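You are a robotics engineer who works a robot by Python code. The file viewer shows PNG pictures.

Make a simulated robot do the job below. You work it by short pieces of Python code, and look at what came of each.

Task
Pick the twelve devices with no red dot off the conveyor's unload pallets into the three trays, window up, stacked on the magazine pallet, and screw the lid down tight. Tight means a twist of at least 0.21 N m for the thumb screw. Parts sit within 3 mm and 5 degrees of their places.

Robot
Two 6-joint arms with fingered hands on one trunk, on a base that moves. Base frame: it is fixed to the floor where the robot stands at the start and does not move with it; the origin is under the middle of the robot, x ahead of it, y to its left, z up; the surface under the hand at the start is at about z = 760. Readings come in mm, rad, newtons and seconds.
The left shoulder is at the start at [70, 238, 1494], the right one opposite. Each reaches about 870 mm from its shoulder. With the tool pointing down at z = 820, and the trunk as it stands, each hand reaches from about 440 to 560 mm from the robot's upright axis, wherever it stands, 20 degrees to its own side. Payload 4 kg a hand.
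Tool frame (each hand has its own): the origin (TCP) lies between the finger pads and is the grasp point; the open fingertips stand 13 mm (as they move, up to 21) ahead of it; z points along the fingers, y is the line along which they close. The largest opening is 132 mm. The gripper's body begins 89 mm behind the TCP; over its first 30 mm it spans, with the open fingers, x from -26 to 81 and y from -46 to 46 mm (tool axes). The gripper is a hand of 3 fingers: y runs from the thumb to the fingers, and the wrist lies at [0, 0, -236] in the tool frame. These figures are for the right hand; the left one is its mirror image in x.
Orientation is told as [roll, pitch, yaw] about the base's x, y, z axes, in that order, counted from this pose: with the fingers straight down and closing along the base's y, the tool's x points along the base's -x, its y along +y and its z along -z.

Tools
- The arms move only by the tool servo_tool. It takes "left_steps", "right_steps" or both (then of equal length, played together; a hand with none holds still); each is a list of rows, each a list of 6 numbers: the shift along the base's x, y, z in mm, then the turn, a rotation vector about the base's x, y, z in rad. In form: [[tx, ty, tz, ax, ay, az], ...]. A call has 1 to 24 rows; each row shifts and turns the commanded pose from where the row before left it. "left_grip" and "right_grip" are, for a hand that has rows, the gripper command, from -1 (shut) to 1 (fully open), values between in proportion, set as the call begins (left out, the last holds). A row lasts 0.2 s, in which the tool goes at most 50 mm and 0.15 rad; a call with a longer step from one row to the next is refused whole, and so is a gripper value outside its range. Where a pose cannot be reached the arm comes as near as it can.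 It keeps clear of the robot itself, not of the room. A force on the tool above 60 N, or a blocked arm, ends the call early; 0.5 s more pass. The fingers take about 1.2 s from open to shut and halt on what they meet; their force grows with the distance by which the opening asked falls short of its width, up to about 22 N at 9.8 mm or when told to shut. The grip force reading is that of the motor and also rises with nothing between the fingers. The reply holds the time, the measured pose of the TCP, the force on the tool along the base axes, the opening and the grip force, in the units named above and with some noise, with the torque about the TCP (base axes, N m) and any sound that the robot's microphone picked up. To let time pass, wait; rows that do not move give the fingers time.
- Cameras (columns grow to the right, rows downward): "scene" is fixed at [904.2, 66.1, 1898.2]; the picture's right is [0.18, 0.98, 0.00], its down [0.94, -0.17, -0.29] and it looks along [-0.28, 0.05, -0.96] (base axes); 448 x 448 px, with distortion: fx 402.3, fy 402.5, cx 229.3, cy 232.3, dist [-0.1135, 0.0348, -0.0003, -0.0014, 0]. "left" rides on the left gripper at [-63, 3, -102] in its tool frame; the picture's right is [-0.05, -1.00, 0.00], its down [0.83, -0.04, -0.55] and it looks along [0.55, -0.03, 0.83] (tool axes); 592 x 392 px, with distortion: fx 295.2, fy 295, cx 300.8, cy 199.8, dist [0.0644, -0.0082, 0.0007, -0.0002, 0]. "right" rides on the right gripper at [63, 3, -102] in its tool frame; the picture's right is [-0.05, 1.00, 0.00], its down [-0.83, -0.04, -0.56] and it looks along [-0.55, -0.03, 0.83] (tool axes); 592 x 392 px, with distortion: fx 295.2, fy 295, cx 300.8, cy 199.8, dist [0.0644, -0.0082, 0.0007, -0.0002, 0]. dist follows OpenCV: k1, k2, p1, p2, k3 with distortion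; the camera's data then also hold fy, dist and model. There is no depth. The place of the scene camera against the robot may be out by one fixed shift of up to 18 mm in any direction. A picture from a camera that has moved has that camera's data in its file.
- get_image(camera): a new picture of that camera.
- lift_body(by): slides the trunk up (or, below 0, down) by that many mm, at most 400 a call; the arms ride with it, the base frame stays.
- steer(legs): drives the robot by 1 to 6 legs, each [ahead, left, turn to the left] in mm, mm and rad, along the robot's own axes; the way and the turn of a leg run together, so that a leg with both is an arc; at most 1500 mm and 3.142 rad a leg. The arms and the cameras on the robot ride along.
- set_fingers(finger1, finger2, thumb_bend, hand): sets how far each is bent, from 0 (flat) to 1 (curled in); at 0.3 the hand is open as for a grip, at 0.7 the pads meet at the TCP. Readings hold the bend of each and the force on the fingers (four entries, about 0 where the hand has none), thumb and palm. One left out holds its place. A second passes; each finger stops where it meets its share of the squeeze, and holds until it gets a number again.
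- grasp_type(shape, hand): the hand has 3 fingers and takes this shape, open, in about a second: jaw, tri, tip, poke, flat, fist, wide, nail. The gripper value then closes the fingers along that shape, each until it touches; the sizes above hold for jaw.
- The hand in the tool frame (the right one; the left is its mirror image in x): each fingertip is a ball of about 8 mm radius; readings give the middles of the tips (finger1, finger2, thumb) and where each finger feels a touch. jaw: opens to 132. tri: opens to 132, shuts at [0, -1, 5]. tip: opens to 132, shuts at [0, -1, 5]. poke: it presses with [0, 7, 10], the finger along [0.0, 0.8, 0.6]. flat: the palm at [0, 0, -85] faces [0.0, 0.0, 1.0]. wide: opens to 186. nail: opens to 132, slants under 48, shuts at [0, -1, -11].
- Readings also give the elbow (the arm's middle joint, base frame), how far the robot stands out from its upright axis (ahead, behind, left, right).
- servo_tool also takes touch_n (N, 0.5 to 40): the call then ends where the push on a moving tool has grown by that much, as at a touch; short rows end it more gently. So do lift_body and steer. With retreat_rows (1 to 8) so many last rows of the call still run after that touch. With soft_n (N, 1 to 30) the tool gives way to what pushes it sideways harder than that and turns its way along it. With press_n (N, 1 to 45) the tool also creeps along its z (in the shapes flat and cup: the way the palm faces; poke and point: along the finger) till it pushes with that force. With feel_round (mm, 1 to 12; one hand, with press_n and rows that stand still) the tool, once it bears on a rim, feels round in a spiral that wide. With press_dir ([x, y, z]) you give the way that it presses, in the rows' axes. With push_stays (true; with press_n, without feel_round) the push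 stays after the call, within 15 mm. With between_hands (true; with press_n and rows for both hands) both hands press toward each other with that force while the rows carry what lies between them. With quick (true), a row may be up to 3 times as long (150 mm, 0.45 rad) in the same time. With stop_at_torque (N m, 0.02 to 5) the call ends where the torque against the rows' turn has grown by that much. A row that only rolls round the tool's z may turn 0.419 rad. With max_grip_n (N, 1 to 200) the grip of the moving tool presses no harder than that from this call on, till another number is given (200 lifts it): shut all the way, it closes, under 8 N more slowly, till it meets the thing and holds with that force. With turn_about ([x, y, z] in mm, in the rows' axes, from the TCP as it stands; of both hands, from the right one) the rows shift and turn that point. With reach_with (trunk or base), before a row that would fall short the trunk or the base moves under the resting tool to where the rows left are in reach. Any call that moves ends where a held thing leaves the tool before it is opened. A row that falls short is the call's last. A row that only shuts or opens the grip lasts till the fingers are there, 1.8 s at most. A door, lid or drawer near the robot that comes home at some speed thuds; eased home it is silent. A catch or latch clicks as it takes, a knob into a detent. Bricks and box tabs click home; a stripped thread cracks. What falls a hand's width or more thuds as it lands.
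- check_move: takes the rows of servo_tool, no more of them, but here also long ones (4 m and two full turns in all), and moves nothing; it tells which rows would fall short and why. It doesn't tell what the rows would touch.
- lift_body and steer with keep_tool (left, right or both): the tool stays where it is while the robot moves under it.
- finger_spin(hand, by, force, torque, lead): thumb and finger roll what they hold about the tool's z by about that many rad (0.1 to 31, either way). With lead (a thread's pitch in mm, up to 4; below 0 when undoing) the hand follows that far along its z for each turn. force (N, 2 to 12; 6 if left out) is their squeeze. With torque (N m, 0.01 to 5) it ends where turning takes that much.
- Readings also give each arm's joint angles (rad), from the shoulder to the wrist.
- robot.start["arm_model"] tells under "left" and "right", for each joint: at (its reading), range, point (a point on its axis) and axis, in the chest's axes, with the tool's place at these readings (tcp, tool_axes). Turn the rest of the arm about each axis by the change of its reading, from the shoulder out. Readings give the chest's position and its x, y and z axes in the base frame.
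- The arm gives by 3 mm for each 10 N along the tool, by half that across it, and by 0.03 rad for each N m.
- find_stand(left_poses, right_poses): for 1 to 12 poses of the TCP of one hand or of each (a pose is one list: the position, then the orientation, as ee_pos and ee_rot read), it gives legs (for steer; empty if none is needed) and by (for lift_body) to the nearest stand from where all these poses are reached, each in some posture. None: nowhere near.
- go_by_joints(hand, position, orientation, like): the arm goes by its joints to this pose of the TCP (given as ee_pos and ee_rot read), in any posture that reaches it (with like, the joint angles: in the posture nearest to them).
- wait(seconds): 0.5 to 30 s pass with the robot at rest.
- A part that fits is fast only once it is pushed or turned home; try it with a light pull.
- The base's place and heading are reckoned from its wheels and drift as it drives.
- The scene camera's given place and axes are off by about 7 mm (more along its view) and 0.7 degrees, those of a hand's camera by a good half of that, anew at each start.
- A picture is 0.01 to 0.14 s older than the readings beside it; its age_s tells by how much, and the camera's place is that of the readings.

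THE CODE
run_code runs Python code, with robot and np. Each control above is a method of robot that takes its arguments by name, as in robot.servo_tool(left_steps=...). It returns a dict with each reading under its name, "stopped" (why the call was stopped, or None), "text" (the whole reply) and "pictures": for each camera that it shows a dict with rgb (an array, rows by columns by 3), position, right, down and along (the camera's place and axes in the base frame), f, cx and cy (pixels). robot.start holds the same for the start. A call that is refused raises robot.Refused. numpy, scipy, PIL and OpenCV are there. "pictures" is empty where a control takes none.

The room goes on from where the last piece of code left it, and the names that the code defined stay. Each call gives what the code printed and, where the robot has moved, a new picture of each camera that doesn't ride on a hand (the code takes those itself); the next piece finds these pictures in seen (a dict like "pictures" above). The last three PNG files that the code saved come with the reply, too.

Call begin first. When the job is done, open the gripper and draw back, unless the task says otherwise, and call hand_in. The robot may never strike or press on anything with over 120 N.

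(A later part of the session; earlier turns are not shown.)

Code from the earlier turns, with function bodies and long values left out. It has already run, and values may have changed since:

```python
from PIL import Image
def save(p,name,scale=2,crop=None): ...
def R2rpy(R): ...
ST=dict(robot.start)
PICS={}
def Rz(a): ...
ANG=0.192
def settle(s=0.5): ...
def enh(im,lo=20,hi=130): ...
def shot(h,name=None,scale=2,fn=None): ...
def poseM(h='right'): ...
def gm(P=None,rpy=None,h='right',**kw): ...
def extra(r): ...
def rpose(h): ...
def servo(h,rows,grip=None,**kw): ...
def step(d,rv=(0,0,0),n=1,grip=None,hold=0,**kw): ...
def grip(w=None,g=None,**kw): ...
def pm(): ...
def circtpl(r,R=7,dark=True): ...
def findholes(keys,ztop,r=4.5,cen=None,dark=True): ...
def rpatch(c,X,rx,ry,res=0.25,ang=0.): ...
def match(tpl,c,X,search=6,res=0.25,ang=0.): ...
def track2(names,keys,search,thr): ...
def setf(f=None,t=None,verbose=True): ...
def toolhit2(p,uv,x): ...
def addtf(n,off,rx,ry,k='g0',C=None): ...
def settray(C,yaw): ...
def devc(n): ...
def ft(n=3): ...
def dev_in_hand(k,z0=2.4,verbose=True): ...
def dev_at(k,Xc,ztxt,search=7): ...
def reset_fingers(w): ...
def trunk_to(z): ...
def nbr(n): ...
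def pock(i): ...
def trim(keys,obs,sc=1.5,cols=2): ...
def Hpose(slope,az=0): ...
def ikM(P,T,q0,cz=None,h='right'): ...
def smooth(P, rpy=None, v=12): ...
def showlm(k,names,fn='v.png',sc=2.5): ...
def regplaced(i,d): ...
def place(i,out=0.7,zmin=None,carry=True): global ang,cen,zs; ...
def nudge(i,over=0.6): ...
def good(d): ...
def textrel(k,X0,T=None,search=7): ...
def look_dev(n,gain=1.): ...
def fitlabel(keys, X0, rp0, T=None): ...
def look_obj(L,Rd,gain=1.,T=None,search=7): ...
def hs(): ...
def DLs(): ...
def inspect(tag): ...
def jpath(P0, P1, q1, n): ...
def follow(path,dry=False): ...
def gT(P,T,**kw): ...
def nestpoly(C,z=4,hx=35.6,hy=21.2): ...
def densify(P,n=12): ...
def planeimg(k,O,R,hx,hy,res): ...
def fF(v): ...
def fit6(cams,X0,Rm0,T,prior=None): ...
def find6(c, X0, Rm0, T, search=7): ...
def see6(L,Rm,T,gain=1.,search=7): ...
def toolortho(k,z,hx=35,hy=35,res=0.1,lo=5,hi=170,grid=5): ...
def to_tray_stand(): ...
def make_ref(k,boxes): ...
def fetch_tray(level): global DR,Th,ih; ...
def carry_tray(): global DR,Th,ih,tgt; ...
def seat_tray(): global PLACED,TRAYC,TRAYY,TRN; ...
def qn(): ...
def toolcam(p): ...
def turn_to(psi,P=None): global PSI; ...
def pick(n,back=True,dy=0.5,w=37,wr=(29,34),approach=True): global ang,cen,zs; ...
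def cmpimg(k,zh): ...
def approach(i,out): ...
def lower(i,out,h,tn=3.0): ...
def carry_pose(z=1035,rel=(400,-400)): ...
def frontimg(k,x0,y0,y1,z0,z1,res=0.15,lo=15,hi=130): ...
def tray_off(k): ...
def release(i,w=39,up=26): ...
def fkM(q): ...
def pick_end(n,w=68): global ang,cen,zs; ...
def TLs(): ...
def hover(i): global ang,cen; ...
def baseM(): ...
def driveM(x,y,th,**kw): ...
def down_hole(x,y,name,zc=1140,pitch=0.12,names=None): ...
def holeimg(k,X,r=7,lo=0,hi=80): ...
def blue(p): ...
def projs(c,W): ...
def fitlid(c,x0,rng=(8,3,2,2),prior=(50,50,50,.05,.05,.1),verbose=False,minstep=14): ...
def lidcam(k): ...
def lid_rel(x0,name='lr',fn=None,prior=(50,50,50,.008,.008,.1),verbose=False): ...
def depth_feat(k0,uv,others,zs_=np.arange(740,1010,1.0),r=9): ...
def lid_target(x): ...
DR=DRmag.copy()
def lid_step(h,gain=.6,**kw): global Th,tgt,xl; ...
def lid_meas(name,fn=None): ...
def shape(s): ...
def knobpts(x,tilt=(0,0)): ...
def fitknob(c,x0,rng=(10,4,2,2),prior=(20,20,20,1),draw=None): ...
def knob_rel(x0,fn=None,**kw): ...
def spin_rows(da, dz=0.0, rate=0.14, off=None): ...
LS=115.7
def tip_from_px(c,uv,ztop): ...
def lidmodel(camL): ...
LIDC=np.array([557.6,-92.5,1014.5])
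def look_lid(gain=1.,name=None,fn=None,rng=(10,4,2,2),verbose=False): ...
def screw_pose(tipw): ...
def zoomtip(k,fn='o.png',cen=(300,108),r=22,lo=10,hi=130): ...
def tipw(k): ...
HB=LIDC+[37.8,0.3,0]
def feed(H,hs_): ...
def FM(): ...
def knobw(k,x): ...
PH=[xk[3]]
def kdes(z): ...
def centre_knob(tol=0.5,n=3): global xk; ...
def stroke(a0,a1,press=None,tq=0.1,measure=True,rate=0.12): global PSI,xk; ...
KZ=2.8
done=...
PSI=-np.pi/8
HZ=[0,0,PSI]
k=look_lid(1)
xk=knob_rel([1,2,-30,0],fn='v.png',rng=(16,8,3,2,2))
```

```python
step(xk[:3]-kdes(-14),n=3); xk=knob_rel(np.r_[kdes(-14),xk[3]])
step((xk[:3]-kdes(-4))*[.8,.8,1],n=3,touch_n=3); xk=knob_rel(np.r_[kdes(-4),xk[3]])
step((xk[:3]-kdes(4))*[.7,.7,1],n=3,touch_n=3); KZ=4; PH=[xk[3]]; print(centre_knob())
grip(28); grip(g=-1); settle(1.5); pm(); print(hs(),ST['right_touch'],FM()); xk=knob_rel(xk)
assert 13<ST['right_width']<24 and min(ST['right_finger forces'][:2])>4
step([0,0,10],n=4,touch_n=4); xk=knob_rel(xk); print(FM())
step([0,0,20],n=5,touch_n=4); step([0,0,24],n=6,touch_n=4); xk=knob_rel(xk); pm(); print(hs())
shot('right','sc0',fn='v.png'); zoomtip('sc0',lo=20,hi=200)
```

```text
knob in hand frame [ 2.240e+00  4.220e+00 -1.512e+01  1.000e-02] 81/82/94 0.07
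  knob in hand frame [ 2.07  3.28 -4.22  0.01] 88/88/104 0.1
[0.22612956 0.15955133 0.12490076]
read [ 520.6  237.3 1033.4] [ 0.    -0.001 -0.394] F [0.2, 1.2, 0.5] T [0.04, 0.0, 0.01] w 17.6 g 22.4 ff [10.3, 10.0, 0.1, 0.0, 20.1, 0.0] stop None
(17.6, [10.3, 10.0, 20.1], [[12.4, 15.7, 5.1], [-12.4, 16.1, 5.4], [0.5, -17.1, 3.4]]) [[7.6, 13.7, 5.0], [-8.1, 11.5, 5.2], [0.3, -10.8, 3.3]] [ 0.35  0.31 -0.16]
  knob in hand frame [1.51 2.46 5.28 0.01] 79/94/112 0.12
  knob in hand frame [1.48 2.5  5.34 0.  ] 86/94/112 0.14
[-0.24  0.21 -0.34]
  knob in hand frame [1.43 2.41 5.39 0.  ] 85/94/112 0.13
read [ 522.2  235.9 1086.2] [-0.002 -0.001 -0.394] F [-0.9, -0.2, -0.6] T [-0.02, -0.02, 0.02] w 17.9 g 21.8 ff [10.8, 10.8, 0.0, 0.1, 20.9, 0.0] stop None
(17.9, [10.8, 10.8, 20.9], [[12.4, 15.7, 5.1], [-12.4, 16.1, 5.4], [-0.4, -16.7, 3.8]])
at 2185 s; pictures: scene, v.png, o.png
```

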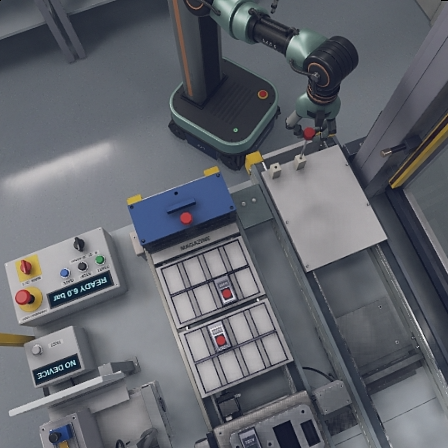

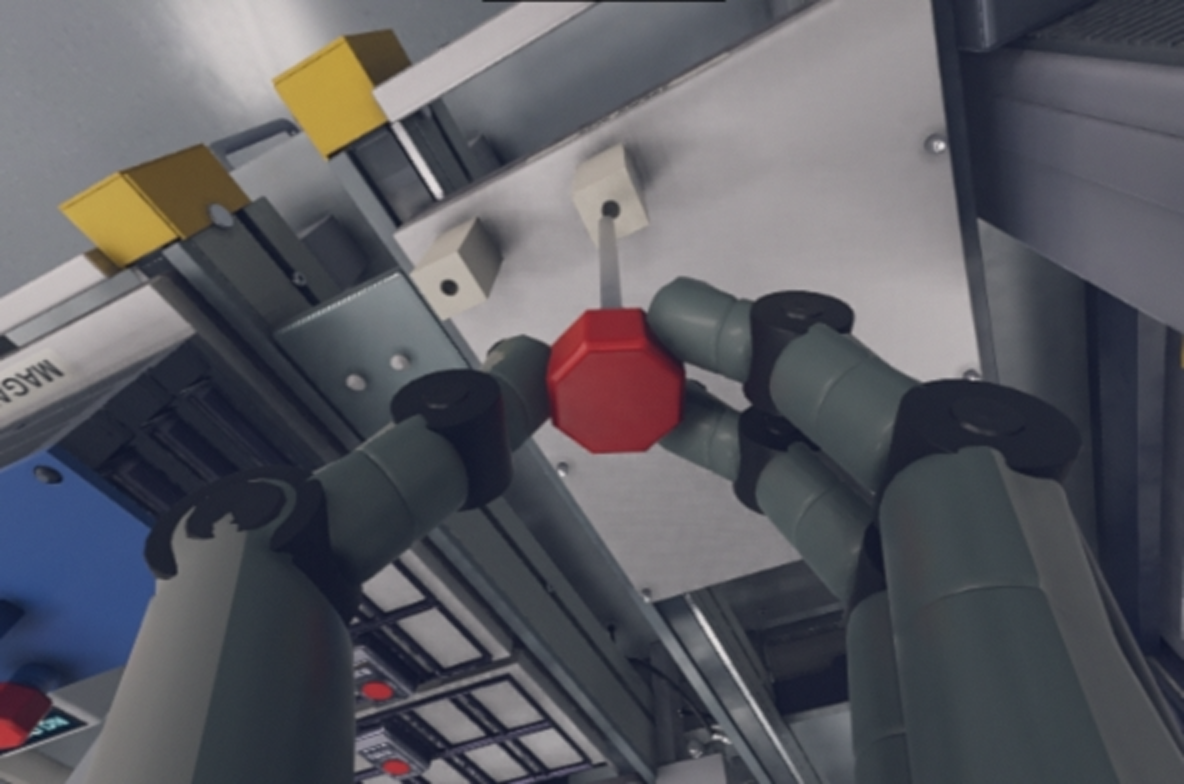

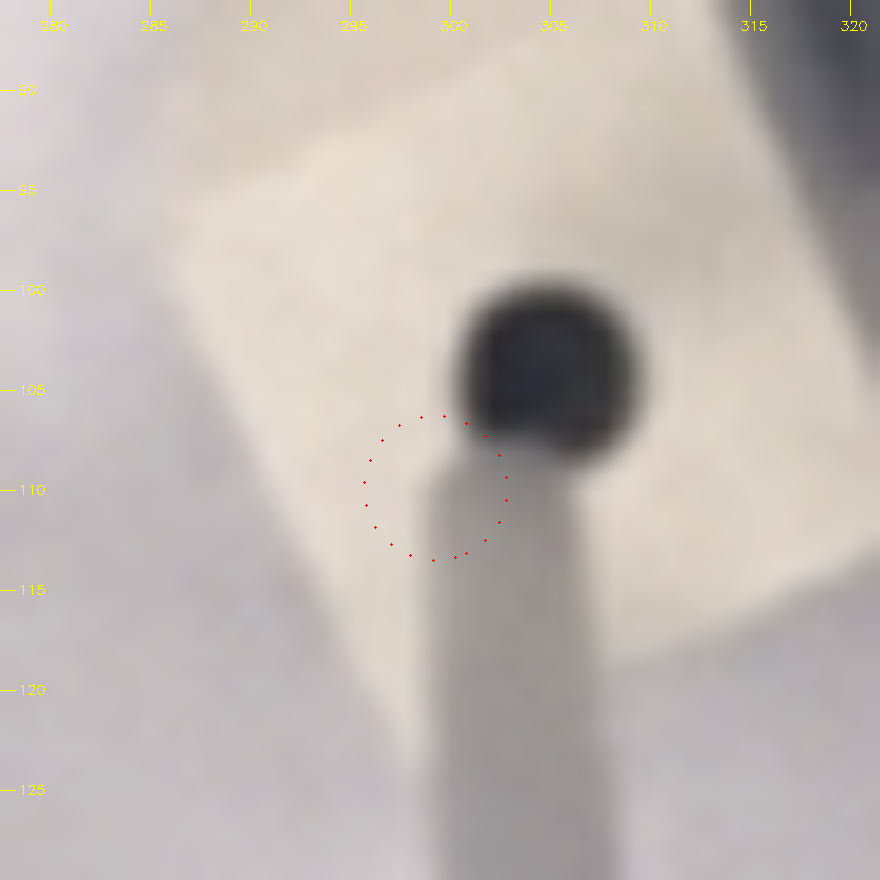

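```python
tip=tip_from_px(toolcam(PICS['sc0']),(302.6,107.3),5.35); print(tip,(tip-xk[:3])[:2]/LS)
HA=LIDC+[-37.8,0.8,0]; P,T=screw_pose(HA+[0,0,11])
smooth([524,232,1100],HZ,v=8); smooth([524,90,1137],T,v=10); smooth([P[0]+2,P[1],1137],T,v=10)
k=look_lid(1,fn='v.png'); xk=fitknob(toolcam(PICS[k]),xk); print(xk,qn(),np.round(tipw(k)-HA,2))
P,T=screw_pose(HA+[0,0,6]); gT(P,T,step=3,touch_n=2.5); k=look_lid(.6); print(np.round(tipw(k)-HA,2)); zoomtip(k)
```

```text
[   2.04476307    0.21223611 -110.35      ] [ 0.00532553 -0.01897112]
v356 TCP [ 518.38  -93.2  1136.26] [ 0.0129  0.0042 -0.3978] off [-1.97  0.81 -0.74] 192/217 0.11
[1.00012735e+00 2.11998732e+00 5.84995681e+00 3.78415569e-03] [ 0.155  1.243  0.     1.011  1.23  -1.536 -1.1  ] [ 0.75  0.19 11.42]
  resync [-5.1  0.8 -1. ]
v357 TCP [ 518.35  -94.4  1131.  ] [ 0.0039  0.0065 -0.3888] off [ 3.8  -2.2   1.08] 193/221 0.11
[ 0.1  -1.81  6.14]
at 2197 s; pictures: scene, v.png, o.png
```

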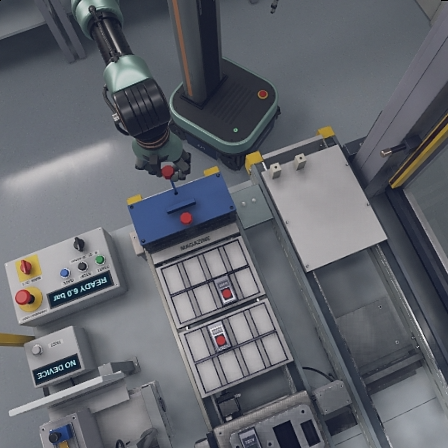

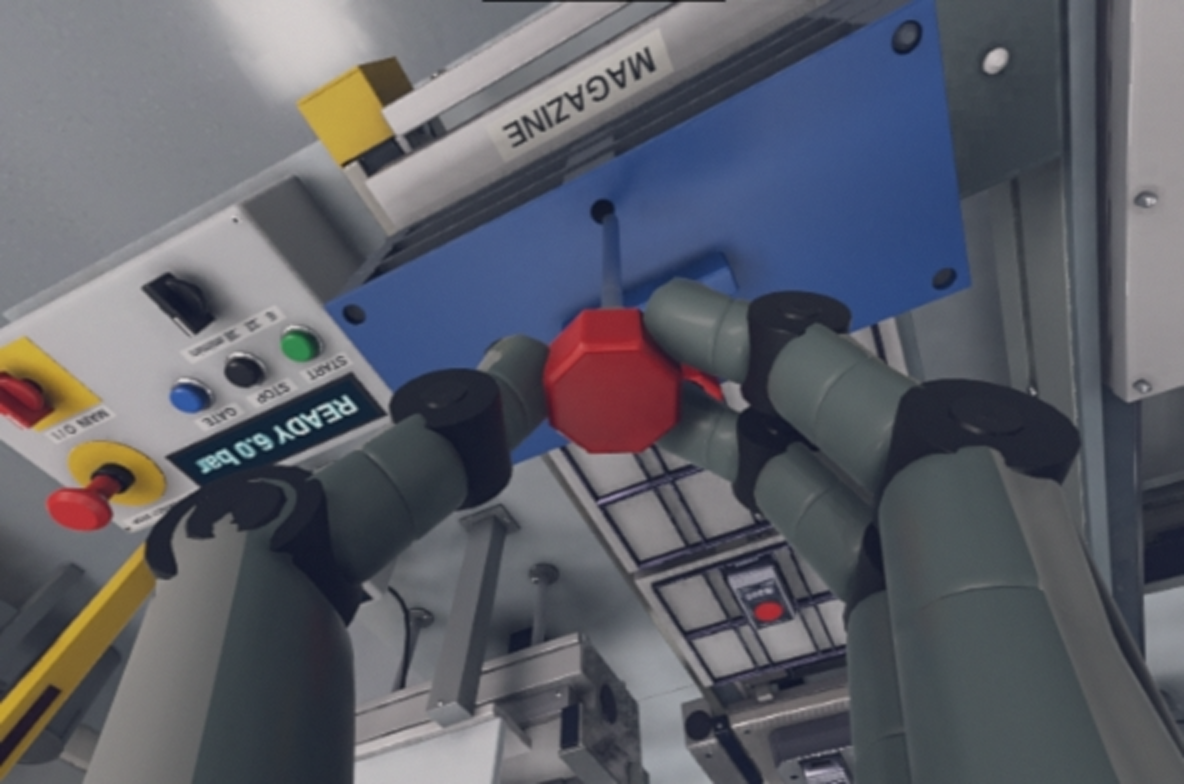

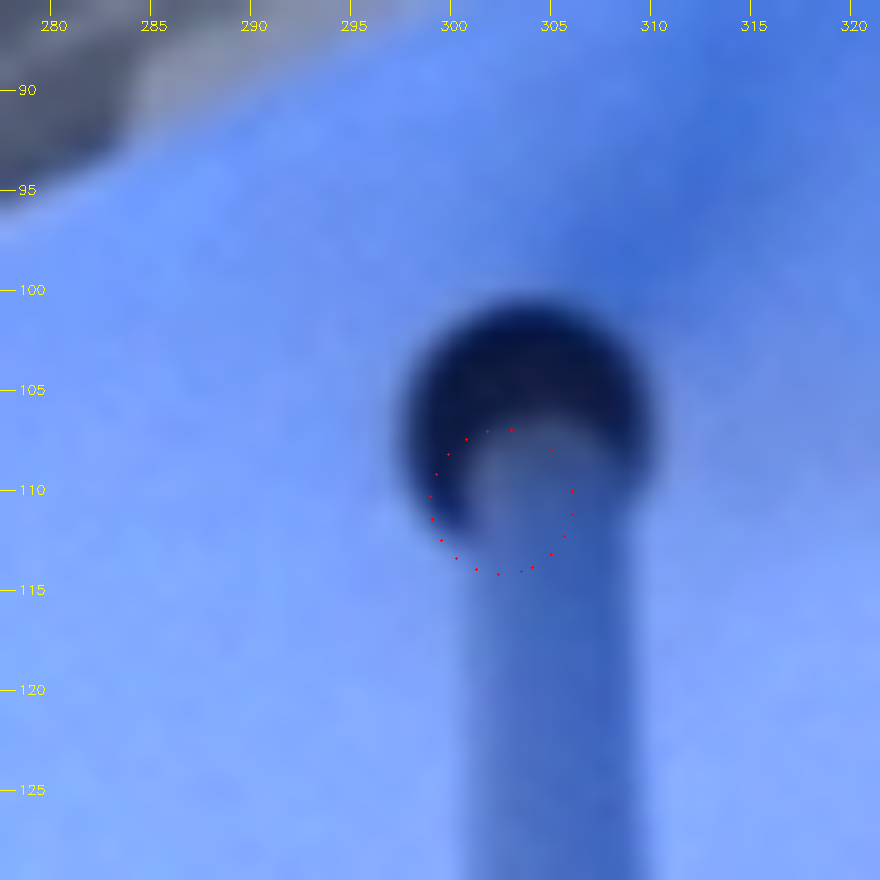

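```python
xk=fitknob(toolcam(PICS[k]),xk); tip=tip_from_px(toolcam(PICS[k]),(304.8,106.6),xk[2]); print(xk,tip)
k=look_lid(1); k=feed(HA,[4,2]); o=tipw(k)-HA; im0=zoomtip(k,None)
if np.abs(o[:2]).max()>1.0: k=feed(HA,[2]); o=tipw(k)-HA
if np.abs(o[:2]).max()<1.2: k=feed(HA,[-6,-20,-38,-55,-70,-77])
Image.fromarray(im0).save('o.png'); save(PICS[k],'v.png'); print(fitknob(toolcam(PICS[k]),xk))
```

```text
[1.01781122e+00 2.10531680e+00 5.84018379e+00 1.14637524e-04] [   2.1541446     1.90745213 -109.85981621]
v358 TCP [ 518.39  -94.3  1130.96] [ 0.0035  0.0062 -0.3892] off [ 1.56 -0.78  0.39] 192/221 0.12
v359 TCP [ 518.54  -94.46 1127.85] [-0.0042  0.0085 -0.3976] off [-0.19 -0.67 -0.52] 194/219 0.12
  h 4 tip [-0.14 -0.93  3.47] F [-0.14, 0.04, -0.52] T [0.01, -0.04, 0.04]
v360 TCP [ 518.85  -94.31 1126.58] [-0.0046  0.0078 -0.3978] off [ 0.13 -0.52  0.21] 196/219 0.11
  h 2 tip [ 0.23 -0.85  2.2 ] F [0.33, 0.14, -0.52] T [0.03, -0.01, 0.01]
v361 TCP [ 518.95  -93.6  1118.06] [-0.0041  0.0008 -0.3887] off [ 0.22  0.2  -0.32] 194/222 0.1
  h -6 tip [ 1.04 -0.37 -6.31] F [0.17, 0.27, -0.75] T [0.0, -0.01, -0.02]
v362 TCP [ 519.34  -93.77 1104.64] [-0.003   0.0018 -0.3883] off [0.62 0.03 0.27] 214/238 0.12
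  h -20 tip [  1.38  -0.39 -19.73] F [0.37, -0.27, -0.39] T [-0.01, -0.01, 0.03]
v363 TCP [ 518.28  -93.37 1086.94] [-0.001   0.003  -0.3965] off [-0.45  0.43  0.56] 222/245 0.13
  h -38 tip [  0.29   0.26 -37.43] F [0.23, 0.3, -0.44] T [-0.02, -0.02, -0.01]
v364 TCP [ 519.41  -93.89 1068.23] [-0.0009  0.0052 -0.3889] off [ 0.68 -0.09 -1.15] 218/243 0.13
  h -55 tip [  1.19  -0.14 -56.14] F [-0.27, -0.06, -0.1] T [0.04, 0.02, 0.01]
v365 TCP [ 519.3   -94.12 1054.06] [ 0.0018  0.0084 -0.3974] off [ 0.57 -0.33 -0.32] 211/238 0.12
  h -70 tip [ 8.900e-01  1.000e-02 -7.031e+01] F [0.0, 0.12, -0.33] T [0.0, 0.0, -0.04]
v366 TCP [ 519.62  -93.38 1048.38] [ 0.0016  0.0069 -0.398 ] off [0.89 0.42 1.01] 200/230 0.13
  h -77 tip [  1.35   0.67 -75.98] F [0.09, 0.22, -0.53] T [0.04, -0.01, 0.0]
[1.48930722 3.37174489 6.66499367 0.0145498 ]
at 2212 s; pictures: scene, o.png, v.png
```

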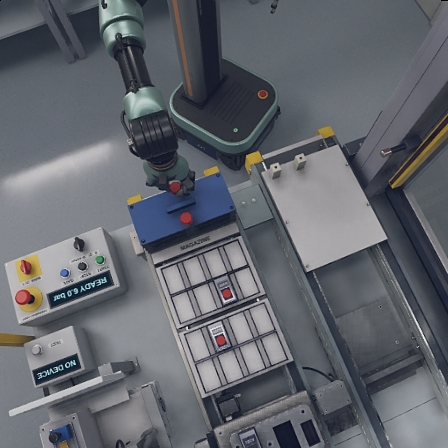

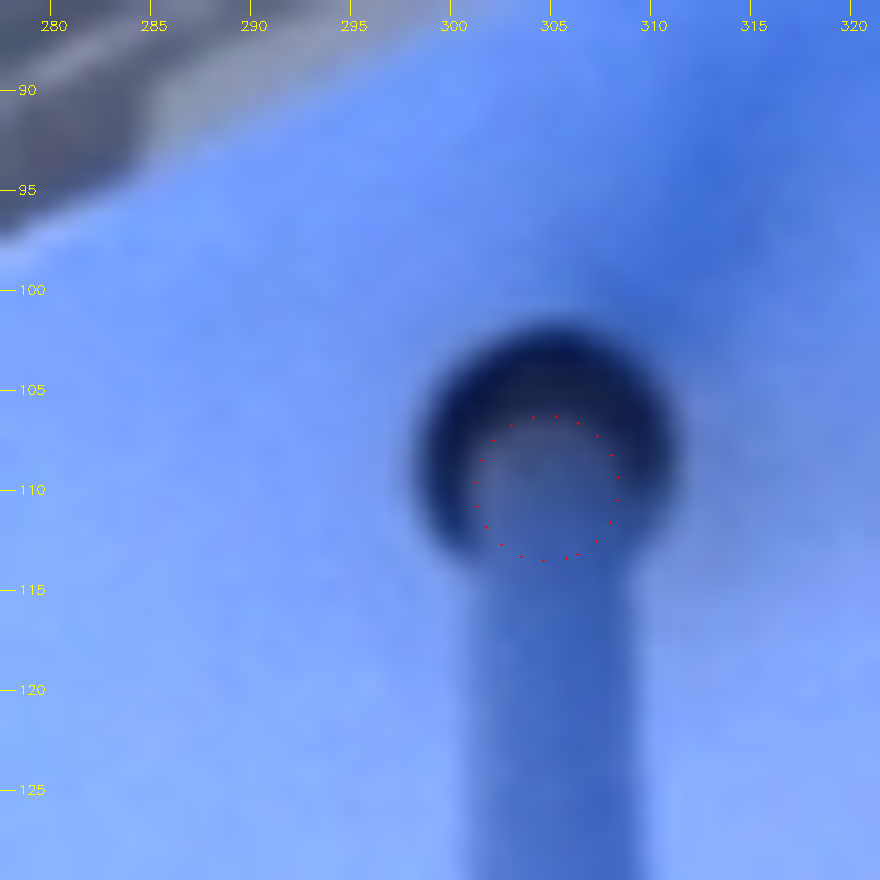

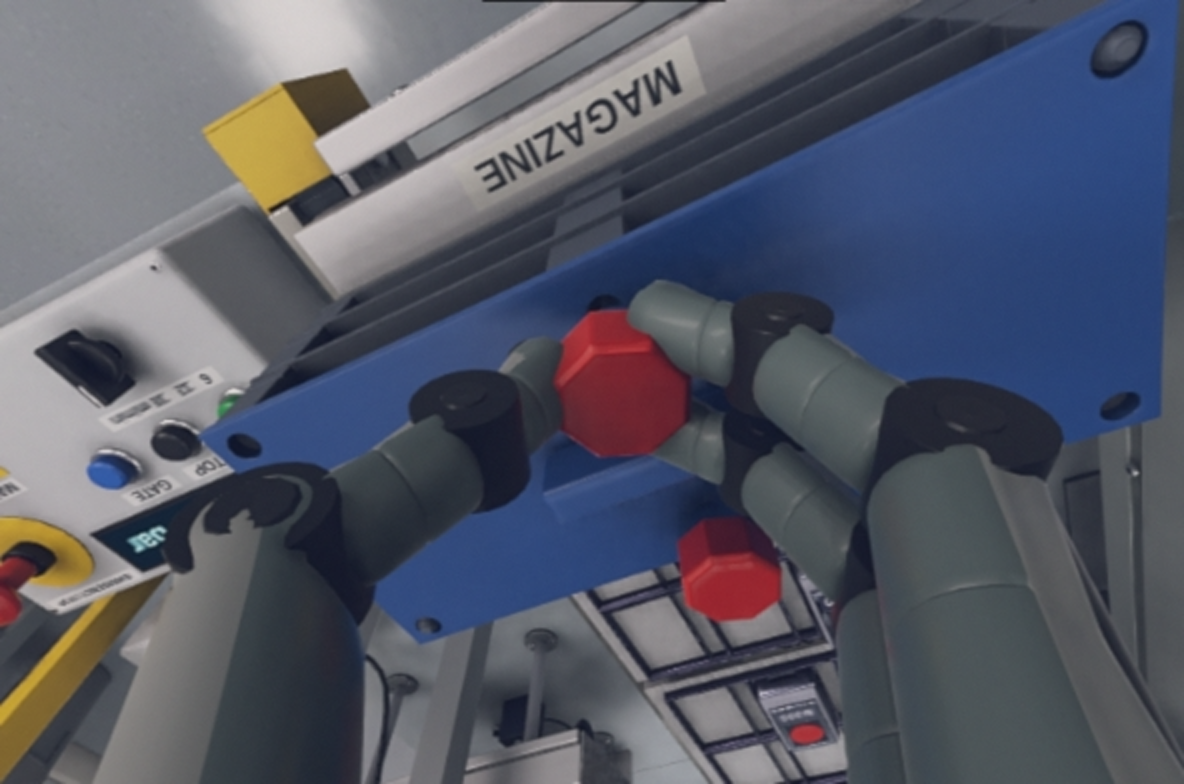

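```python
print(hs(),ST['right_touch'],ST['right_grip_force'],FM())
for j in range(357,367):
    k_='v%d'%j; s=PICS[k_]['st']; x=fitknob(toolcam(PICS[k_]),xk); print(k_,s['right_width'],s['right_finger forces'],s['right_fingertips'],np.round(x,2))
Image.fromarray(np.hstack([enh(PICS[k_]['rgb'][125:245,230:380],10,190) for k_ in('v358','v366')])).resize((1800,720),Image.BICUBIC).save('o.png')
```

```text
(14.7, [11.5, 11.6, 16.8], [[11.7, 12.0, 4.3], [-11.8, 12.6, 4.4], [-0.1, -13.5, 1.8]]) [[11.0, 11.4, 3.3], [-9.7, 10.9, 3.8], [0.3, -10.7, 2.5]] 22.6 [ 0.13  0.2  -0.53]
v357 17.6 [12.6, 10.7, 0.0, 0.0, 20.4, 0.1] [[12.2, 14.7, 4.7], [-12.4, 15.6, 4.0], [-0.4, -16.7, 3.8]] [1.02 2.11 5.84 0.  ]
v358 17.6 [12.7, 10.7, 0.0, 0.0, 20.4, 0.0] [[12.2, 14.7, 4.7], [-12.4, 15.6, 4.0], [-0.4, -16.7, 3.8]] [1.03 2.11 5.82 0.  ]
v359 17.6 [12.7, 10.7, 0.1, 0.1, 20.3, 0.1] [[12.2, 14.7, 4.7], [-12.4, 15.6, 4.0], [-0.4, -16.7, 3.8]] [ 1.07  2.05  5.74 -0.  ]
v360 17.6 [12.8, 10.7, 0.0, 0.0, 20.4, 0.1] [[12.2, 14.7, 4.7], [-12.4, 15.6, 4.0], [-0.4, -16.7, 3.8]] [ 1.03  2.08  5.82 -0.  ]
v361 17.6 [12.8, 10.8, 0.0, 0.0, 20.3, 0.0] [[12.2, 14.7, 4.7], [-12.4, 15.6, 4.0], [-0.4, -16.7, 3.8]] [ 1.01  2.08  5.88 -0.  ]
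v362 16.5 [9.9, 9.0, 0.0, 0.0, 17.6, 0.0] [[11.5, 14.0, 4.3], [-12.3, 14.2, 4.1], [-0.1, -14.9, 2.5]] [1.17 2.65 6.5  0.  ]
v363 16.5 [9.9, 9.0, 0.1, 0.0, 17.5, 0.0] [[11.5, 14.0, 4.3], [-12.3, 14.2, 4.1], [-0.1, -14.9, 2.5]] [1.15 2.65 6.52 0.  ]
v364 15.4 [9.4, 9.3, 0.0, 0.0, 15.5, 0.0] [[11.7, 12.0, 4.3], [-11.8, 12.6, 4.4], [-0.1, -13.5, 1.8]] [1.55 3.41 6.8  0.01]
v365 15.3 [10.4, 10.3, 0.1, 0.1, 15.3, 0.1] [[11.7, 12.0, 4.3], [-11.8, 12.6, 4.4], [-0.1, -13.5, 1.8]] [1.62 3.47 6.75 0.01]
v366 14.7 [11.5, 11.6, 0.0, 0.1, 16.8, 0.0] [[11.7, 12.0, 4.3], [-11.8, 12.6, 4.4], [-0.1, -13.5, 1.8]] [1.49 3.37 6.66 0.01]
at 2212 s; pictures: o.png
```

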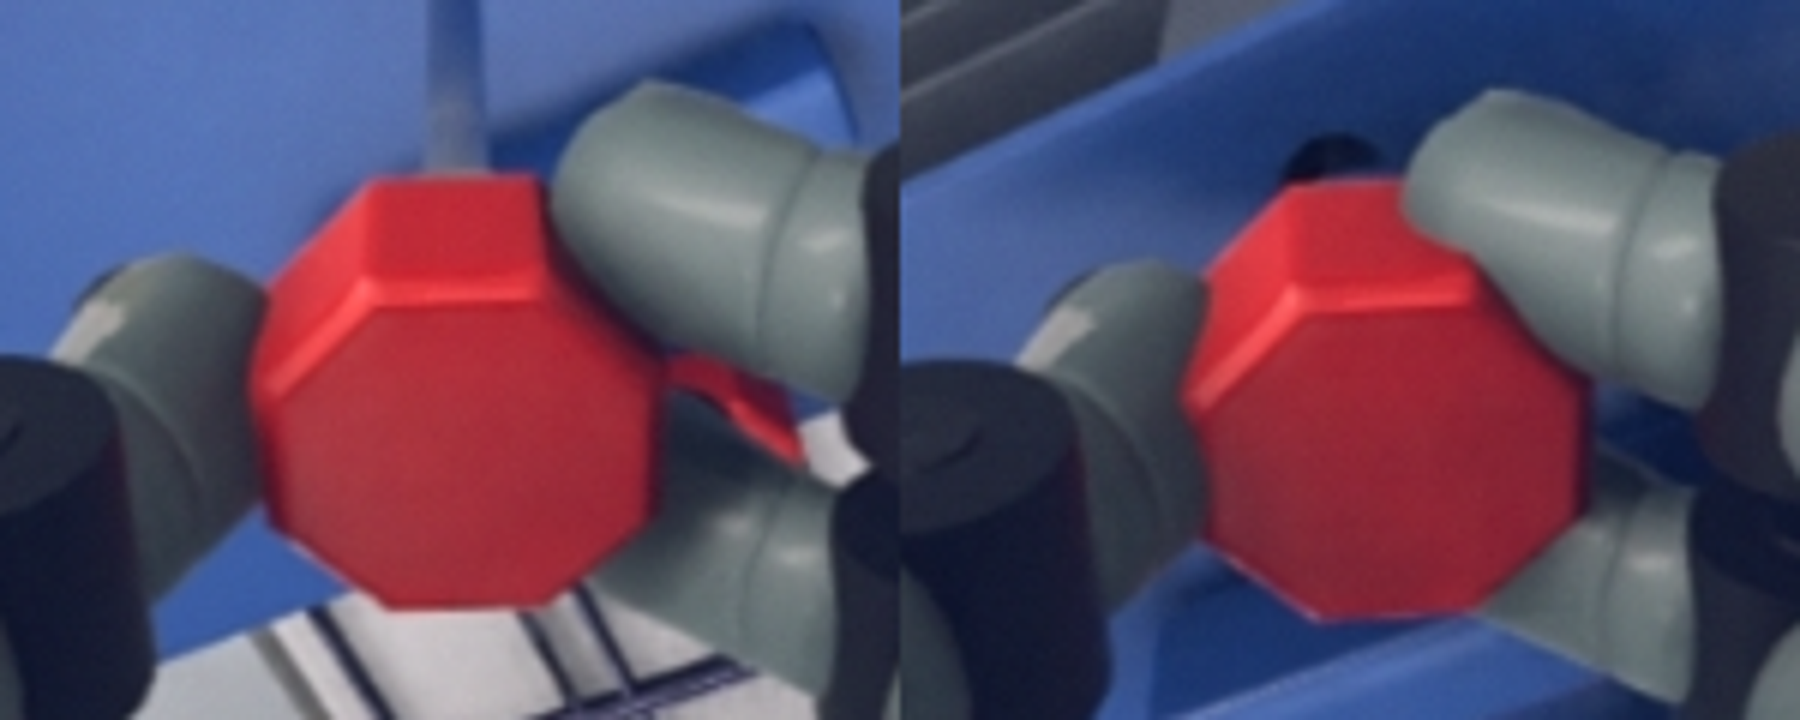

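```python
xk=fitknob(toolcam(PICS[k]),xk); kw=knobw(k,xk)-HA; print(kw)
r=step([-kw[0]*.8,-(kw[1]-0.3)*.8,-13],n=9,touch_n=2.5); k=look_lid(.4,rng=(5,3,2,2),fn='v.png'); xk=fitknob(toolcam(PICS[k]),xk); print('knob',np.round(knobw(k,xk)-HA,2),'F',FM(),'T',ST['right_torque'],hs())
```

```text
[ 1.3633184   1.66041228 40.55006469]
  >> stopped in row 7 (right hand): the force on the tool changed by as much as was asked; the commanded pose now lies on the row's line, as far along as the tool got
v367 TCP [ 518.34  -94.54 1039.88] [ 0.0037  0.0058 -0.3976] off [-1.46 -1.07 -0.53] 161/180 0.12
knob [-0.09  0.27 31.82] F [-1.22  0.15 -0.87] T [0.06, -0.03, 0.01] (14.9, [12.4, 11.7, 17.5], [[11.7, 12.0, 4.3], [-11.8, 12.6, 4.4], [0.5, -13.3, 3.8]])
at 2214 s; pictures: scene, v.png
```

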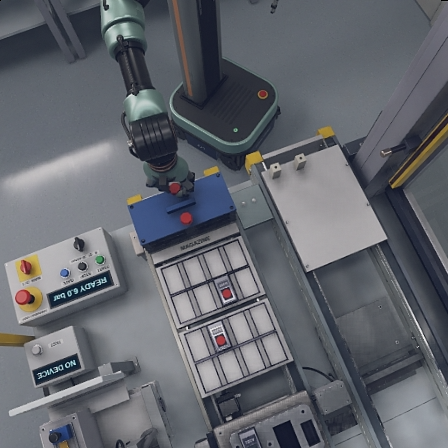

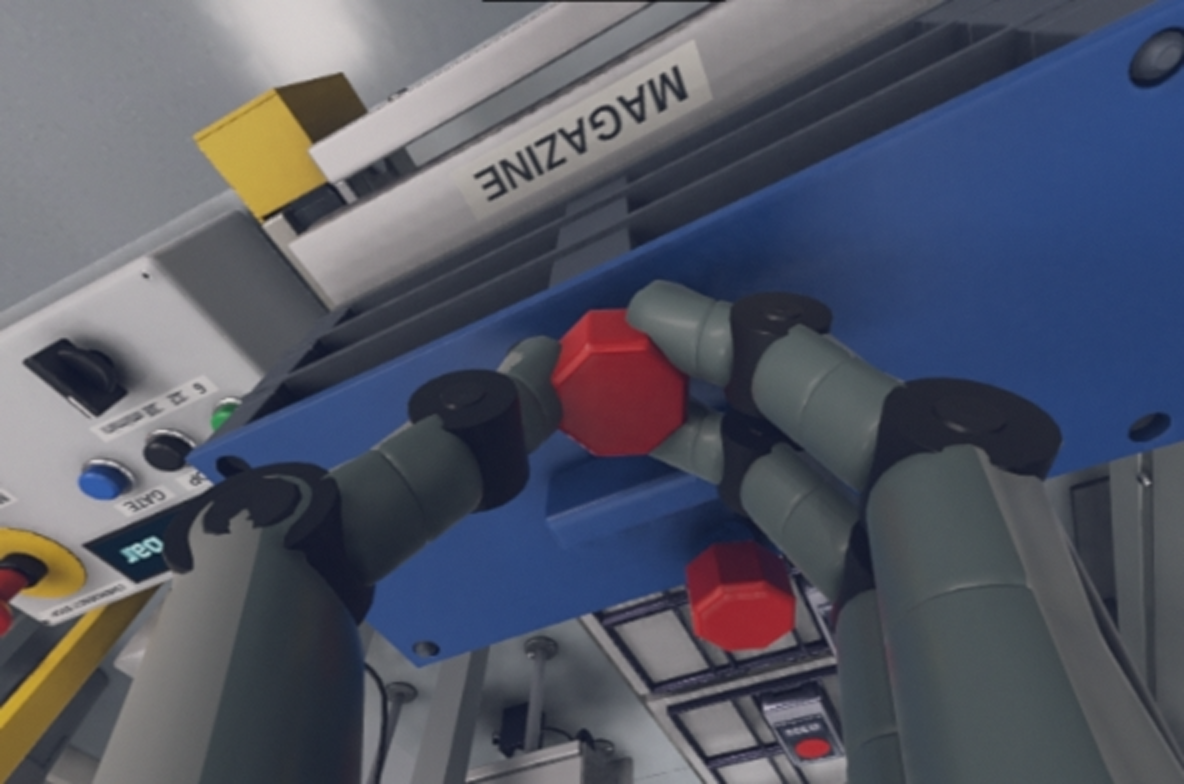

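```python
HK=HA; KOk=Rz(-PSI)@np.array([xk[0],xk[1],0])
r=servo('right',[[0]*6]*6,press_n=3); r=servo('right',spin_rows(np.radians(-17.5),rate=0.06,off=KOk),press_n=3); PSI=np.radians(-40); settle(); print(FM(),ST['right_torque'],hs())
grip(20); grip(28); settle(); k=look_lid(.4,rng=(6,3,2,2)); xk=fitknob(toolcam(PICS[k]),np.r_[Rz(PSI)@KOk+[0,0,6],xk[3]-np.radians(17.5)]); print('free knob',np.round(knobw(k,xk)-HA,2),xk)
KZ=3.0; PH=[xk[3]]; step([0,0,xk[2]-KZ],n=2); gm(poseM()[0],[0,0,PSI],astep=0.02); print(centre_knob())
for j in range(5):
    if stroke(50,-40,press=3): break
shot('right',fn='v.png')
```

```text
[-0.55 -0.61  2.56] [0.07, -0.03, 0.05] (14.9, [12.3, 12.3, 18.4], [[11.7, 12.0, 4.3], [-11.8, 12.6, 4.4], [0.5, -13.3, 3.8]])
v368 TCP [ 517.25  -94.3  1038.25] [ 0.0081  0.0072 -0.6924] off [-1.68 -0.96 -1.34] 116/120 0.07
free knob [-0.19 -0.32 32.46] [ 2.36610895  2.35517633  8.68166523 -0.28920274]
[0.49770182 0.38631283 0.31013031]
stroke to -40 deg  err [ 0.5  0.3 -0.4] F0 [0.  0.4 0.2] F [ 0.4 -0.6  2.8] Tz 0.000 w 18.1  knob [-0.16 -0.09 32.21] slip 0.01
stroke to -40 deg  err [-0.3  0.3  0.7] F0 [-0.1 -0.   0.1] F [3.5 0.2 2.4] Tz 0.030 w 19.7  knob [-0.15 -0.25 31.8 ] slip 0.02
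stroke to -40 deg  err [0.3 0.1 0.5] F0 [ 0.2 -0.4 -0.1] F [ 3.6 -0.7  2.8] Tz 0.020 w 20.4  knob [-0.21 -0.21 31.68] slip 0.00
stroke to -40 deg  err [-0.4 -0.5 -0.1] F0 [ 0.3  0.6 -0. ] F [3.1 0.2 2.6] Tz 0.000 w 22.0  knob [-0.16 -0.16 31.32] slip 0.02
stroke to -40 deg  err [0.  0.3 0.3] F0 [ 0.  -0.7 -2.4] F [1.7 0.7 2.8] Tz 0.040 w 19.9  knob [-0.26 -0.14 31.43] slip 0.06
at 2287 s; pictures: scene, v.png
```

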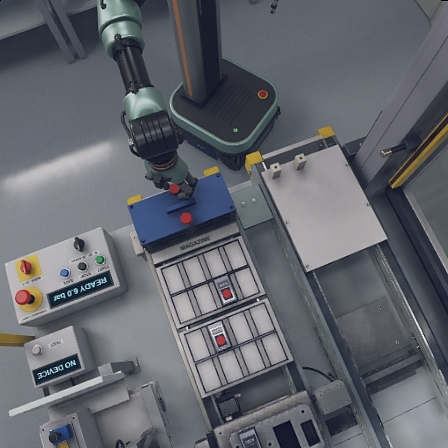

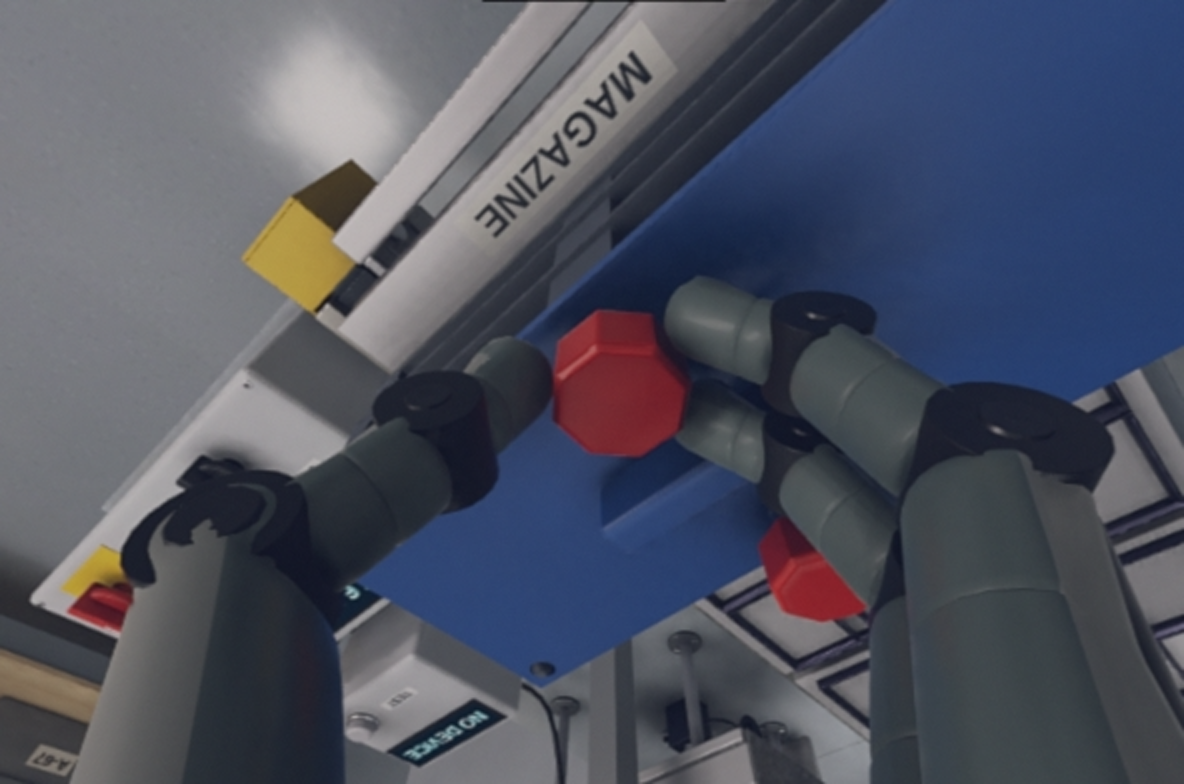

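```python
KZ=2.8; done=False
for j in range(16):
    done=stroke(50,-40)
    if done: break
shot('right',fn='v.png'); print(done,ST['right_touch'])
```

```text
stroke to -40 deg  err [0.4 0.3 0.3] F0 [ 0.4 -0.7  0.1] F [ 2.7 -0.5  0. ] Tz 0.030 w 18.6  knob [-2.500e-01  2.000e-02  3.118e+01] slip 0.04
stroke to -40 deg  err [ 0.1 -0.2 -0.2] F0 [ 0.7 -0.8 -0.2] F [3.6 1.  0.2] Tz 0.010 w 18.7  knob [-2.700e-01 -2.000e-02  3.105e+01] slip 0.02
stroke to -40 deg  err [-0.3  0.4  0.4] F0 [-0.2  0.5 -0.4] F [ 2.2 -1.4  0.4] Tz 0.000 w 18.5  knob [-0.24 -0.14 30.73] slip 0.02
stroke to -40 deg  err [-0.2  0.6 -0.4] F0 [-0.4  0.3 -0.1] F [ 3.2  0.4 -0.5] Tz 0.000 w 19.7  knob [-0.21 -0.17 30.34] slip 0.03
stroke to -40 deg  err [-0.2  0.9 -0.1] F0 [-0.6 -0.4 -0. ] F [ 1.2 -1.   1.7] Tz 0.030 w 19.0  knob [-0.23 -0.18 30.17] slip 0.02
stroke to -40 deg  err [ 0.  -0.4  0.3] F0 [ 0.1 -0.1 -0. ] F [ 3.   1.  -0.1] Tz 0.010 w 20.0  knob [-0.25  0.   29.96] slip 0.02
stroke to -40 deg  err [-0.6  0.  -0.4] F0 [-0.1  1.2  0.4] F [ 4.7  0.5 -0. ] Tz 0.000 w 21.6  knob [-0.24 -0.23 29.5 ] slip -0.03
stroke to -40 deg  err [ 0.4 -0.4  0.6] F0 [0.1 0.5 0.2] F [ 3.3 -1.2  0. ] Tz -0.010 w 20.3  knob [-0.24 -0.1  29.72] slip 0.07
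stroke to -40 deg  err [ 0.   0.2 -0.3] F0 [ 0.8 -0.8  0.2] F [3.4 0.7 0.4] Tz 0.030 w 22.6  knob [-0.14 -0.08 29.49] slip 0.04
stroke to -40 deg  err [ 0.3  0.4 -0.5] F0 [-0.4  0.2 -0.4] F [ 1.5  2.  -0.2] Tz -0.020 w 21.0  knob [-0.27  0.04 29.38] slip 0.04
stroke to -40 deg  err [ 0.4  0.  -0.9] F0 [-0.4  0.4  0.3] F [1.4 2.4 0. ] Tz 0.000 w 19.6  knob [-3.300e-01 -1.000e-02  2.913e+01] slip 0.02
stroke to -40 deg  err [-0.  -0.1 -0. ] F0 [-0.1 -0.2 -0.2] F [ 3.5 -0.4 -0.3] Tz 0.000 w 19.2  knob [-2.300e-01  1.000e-02  2.888e+01] slip 0.02
stroke to -40 deg  err [ 0.4 -0.4  0.3] F0 [-0.8  1.6  0.4] F [ 2.9  2.7 -0.1] Tz 0.040 w 19.7  knob [-4.100e-01  1.000e-02  2.882e+01] slip 0.02
stroke to -40 deg  err [ 0.2  0.2 -0.6] F0 [-1.5  0.4  0.1] F [ 1.4  0.5 -0.2] Tz 0.090 w 20.5  knob [-0.76 -0.22 28.49] slip 0.10
  >> stopped in row 4 (right hand): the torque grew by the amount asked; the commanded pose is now the measured one
stroke to 28 deg  err [-0.3  0.1 -0.7] F0 [ 0.6 -0.2  0.2] F [ 1.6 -1.  -0.2] Tz 0.040 w 20.1 STOPPED
True [[7.5, 12.7, 5.1], [-7.2, 13.2, 3.9], [-0.9, -11.1, 3.1]]
at 2460 s; pictures: scene, v.png
```

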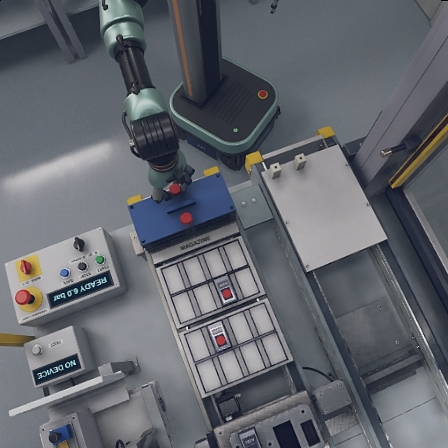

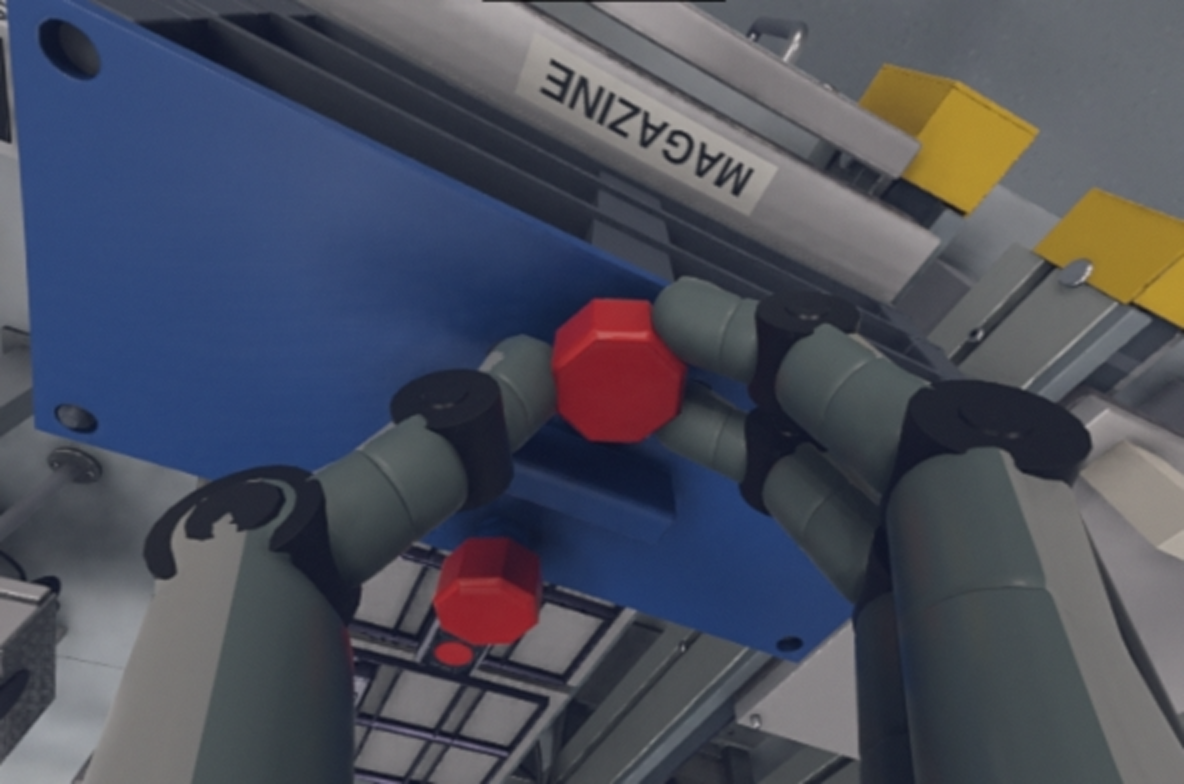

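```python
def Tz(n=4):
    v=[]; f=[]
    for i in range(n): r=settle(); v.append(r['right_torque'][2]); extra(r)
    return float(np.mean(v))
def phase():
    global xk
    shot('right','kk'); psi=R2rpy(Rz(DR[2]-ANG)@rpose('right')[1])[2]; x=fitknob(toolcam(PICS['kk']),np.r_[kdes(xk[2]),xk[3]]); xk=x; return x[3]
def tighten(goal,nmax=14,da=0.04):
    global PSI,xk
    log=[]
    for j in range(nmax):
        t=Tz(); ph=phase(); log.append((PSI,ph,t)); print('  hand %.1f deg  knob %.1f deg  Tz %.3f  F %s  ff %s w %.1f'%(np.degrees(PSI),np.degrees(ph),t,np.round(FM(),1),hs()[1],ST['right_width']))
        if t>=goal: return True
        d=da if t<goal-0.08 else da/2
        servo('right',spin_rows(-d,rate=0.02),stop_at_torque=0.15); PSI=poseM()[1][2]
    return False
xk=fitknob(toolcam(shot('right')),np.r_[kdes(KZ),PH[0]]); print(xk, np.degrees((xk[3]-PSI)%(np.pi/4)))
print(tighten(0.28,10))
```

```text
[ -1.74313775   2.64420405   2.48387512 -29.82543896] 17.82385696396744
  hand 28.3 deg  knob -1708.9 deg  Tz 0.012  F [ 1.7 -0.9  0.1]  ff [8.0, 7.4, 13.6] w 20.1
  hand 26.0 deg  knob -1709.8 deg  Tz 0.095  F [ 1.1 -1.6 -0.1]  ff [11.9, 8.8, 19.2] w 19.3
  hand 23.7 deg  knob -1711.7 deg  Tz 0.110  F [ 1.6 -1.1  0.1]  ff [11.9, 8.9, 19.0] w 19.3
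  hand 21.4 deg  knob -1714.0 deg  Tz 0.118  F [ 1.8 -1.7  1.4]  ff [12.2, 9.1, 19.7] w 19.3
  hand 19.1 deg  knob -1715.9 deg  Tz 0.110  F [ 1.  -1.2  0.2]  ff [12.7, 9.0, 19.0] w 19.3
  hand 16.8 deg  knob -1717.8 deg  Tz 0.133  F [ 1.1 -1.4  0. ]  ff [12.6, 9.2, 19.3] w 18.8
  hand 14.6 deg  knob -1720.6 deg  Tz 0.080  F [ 1.  -1.9 -0.4]  ff [12.3, 9.5, 19.3] w 18.8
  hand 12.3 deg  knob -1722.6 deg  Tz 0.083  F [ 0.6 -1.3 -0.1]  ff [12.5, 9.7, 19.0] w 18.9
  hand 10.0 deg  knob -1724.7 deg  Tz 0.085  F [ 1.3 -1.1  0.1]  ff [12.2, 10.0, 19.0] w 18.9
  hand 7.7 deg  knob -1726.7 deg  Tz 0.105  F [ 2.4 -3.5  0. ]  ff [11.8, 9.6, 20.6] w 18.9
False
at 2487 s; pictures: scene
```

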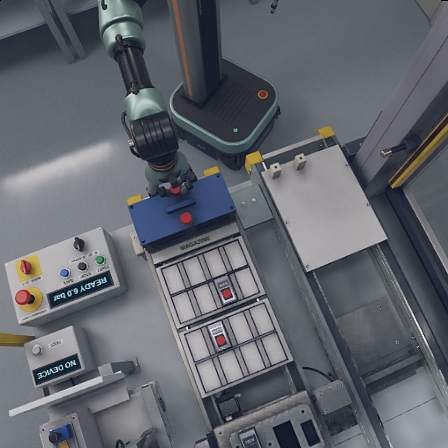

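```python
def tighten(goal,end,da=0.1):
    global PSI,xk
    while True:
        t=Tz(); ph=phase(); print('  hand %.1f deg  knob rel %.1f  Tz %.3f  F %s  ff %s w %.1f kz %.1f'%(np.degrees(PSI),np.degrees((ph-PSI)%(np.pi/4)),t,np.round(FM(),1),hs()[1],ST['right_width'],xk[2]))
        if t>=goal: return True
        if PSI<np.radians(end)+0.02: return False
        d=min(da if t<goal-0.06 else da/2,PSI-np.radians(end))
        r=servo('right',spin_rows(-d,rate=0.025),stop_at_torque=max(0.08,0.36-t)); p0=PSI; PSI=poseM()[1][2]; xk[3]+=PSI-p0
        if r['stopped']: print('   stop; reading',r['right_torque'])
print(tighten(0.28,-40))
```

```text
hand 5.4 deg  knob rel 20.9  Tz 0.128  F [ 1.3 -1.2 -0.1]  ff [13.2, 10.1, 19.5] w 18.9 kz 2.7
  hand -0.3 deg  knob rel 21.4  Tz 0.160  F [ 3.4 -2.3  0.2]  ff [12.9, 10.1, 20.2] w 18.9 kz 2.7
  hand -6.1 deg  knob rel 21.9  Tz 0.160  F [ 3.1 -2.8  0.4]  ff [13.3, 10.4, 20.3] w 19.4 kz 2.8
  hand -11.8 deg  knob rel 21.8  Tz 0.152  F [ 2.5 -1.6  0.2]  ff [13.3, 10.5, 19.6] w 18.9 kz 2.7
  hand -17.5 deg  knob rel 22.7  Tz 0.175  F [ 1.2 -1.4 -0.2]  ff [14.3, 10.2, 19.7] w 18.9 kz 2.7
  hand -23.3 deg  knob rel 23.0  Tz 0.188  F [ 0.7 -2.9 -0.2]  ff [14.2, 10.0, 20.1] w 18.9 kz 2.7
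  hand -29.0 deg  knob rel 23.3  Tz 0.217  F [ 3.  -2.   0.1]  ff [14.3, 10.8, 19.4] w 18.9 kz 2.6
  hand -34.7 deg  knob rel 23.6  Tz 0.203  F [ 3.  -2.1  0.2]  ff [14.0, 11.3, 19.2] w 18.9 kz 2.7
  hand -40.0 deg  knob rel 24.7  Tz 0.245  F [ 2.6 -1.9 -0.2]  ff [14.6, 11.2, 19.0] w 18.9 kz 2.6
False
at 2514 s; pictures: scene
```

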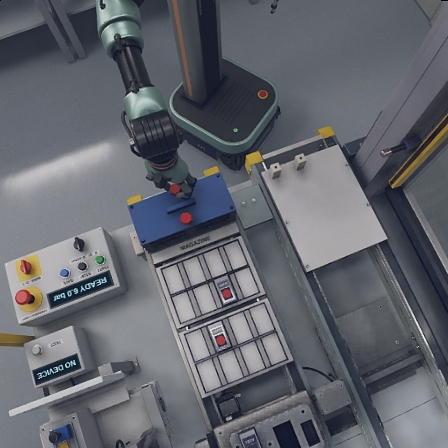

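```python
def regrip(back=45):
    global PSI,xk
    servo('right',spin_rows(0.03,rate=0.02)); PSI=poseM()[1][2]; grip(27); settle(); xk[3]=phase()
    rel=(xk[3]-PSI)%(np.pi/4)-np.pi/8; a=PSI+np.radians(back)+rel
    servo('right',spin_rows(a-PSI)); PSI=a; gm(poseM()[0],[0,0,PSI]); PH[0]=xk[3]; print('centre',np.round(centre_knob(),1)); grip(g=-1); settle()
KZ=3.3; regrip(45); print(tighten(0.285,-40,da=0.08))
```

```text
centre [-0.3 -0.3 -0.2]
  hand 9.2 deg  knob rel 21.8  Tz -0.010  F [-0.2  0.4  0. ]  ff [7.4, 6.4, 14.0] w 18.0 kz 3.4
  hand 4.6 deg  knob rel 25.2  Tz 0.177  F [ 1.7 -1.2  0.1]  ff [13.1, 8.1, 20.4] w 17.8 kz 3.5
  hand -0.0 deg  knob rel 25.0  Tz 0.140  F [ 1.9 -0.6 -0.1]  ff [13.3, 9.2, 20.5] w 17.9 kz 3.5
  hand -4.6 deg  knob rel 27.1  Tz 0.263  F [ 0.6 -1.7  0.3]  ff [15.5, 8.7, 20.8] w 17.9 kz 3.3
  hand -6.9 deg  knob rel 27.5  Tz 0.287  F [ 2.4 -2.2 -0. ]  ff [15.5, 9.0, 21.6] w 17.9 kz 3.5
True
at 2537 s; pictures: scene
```

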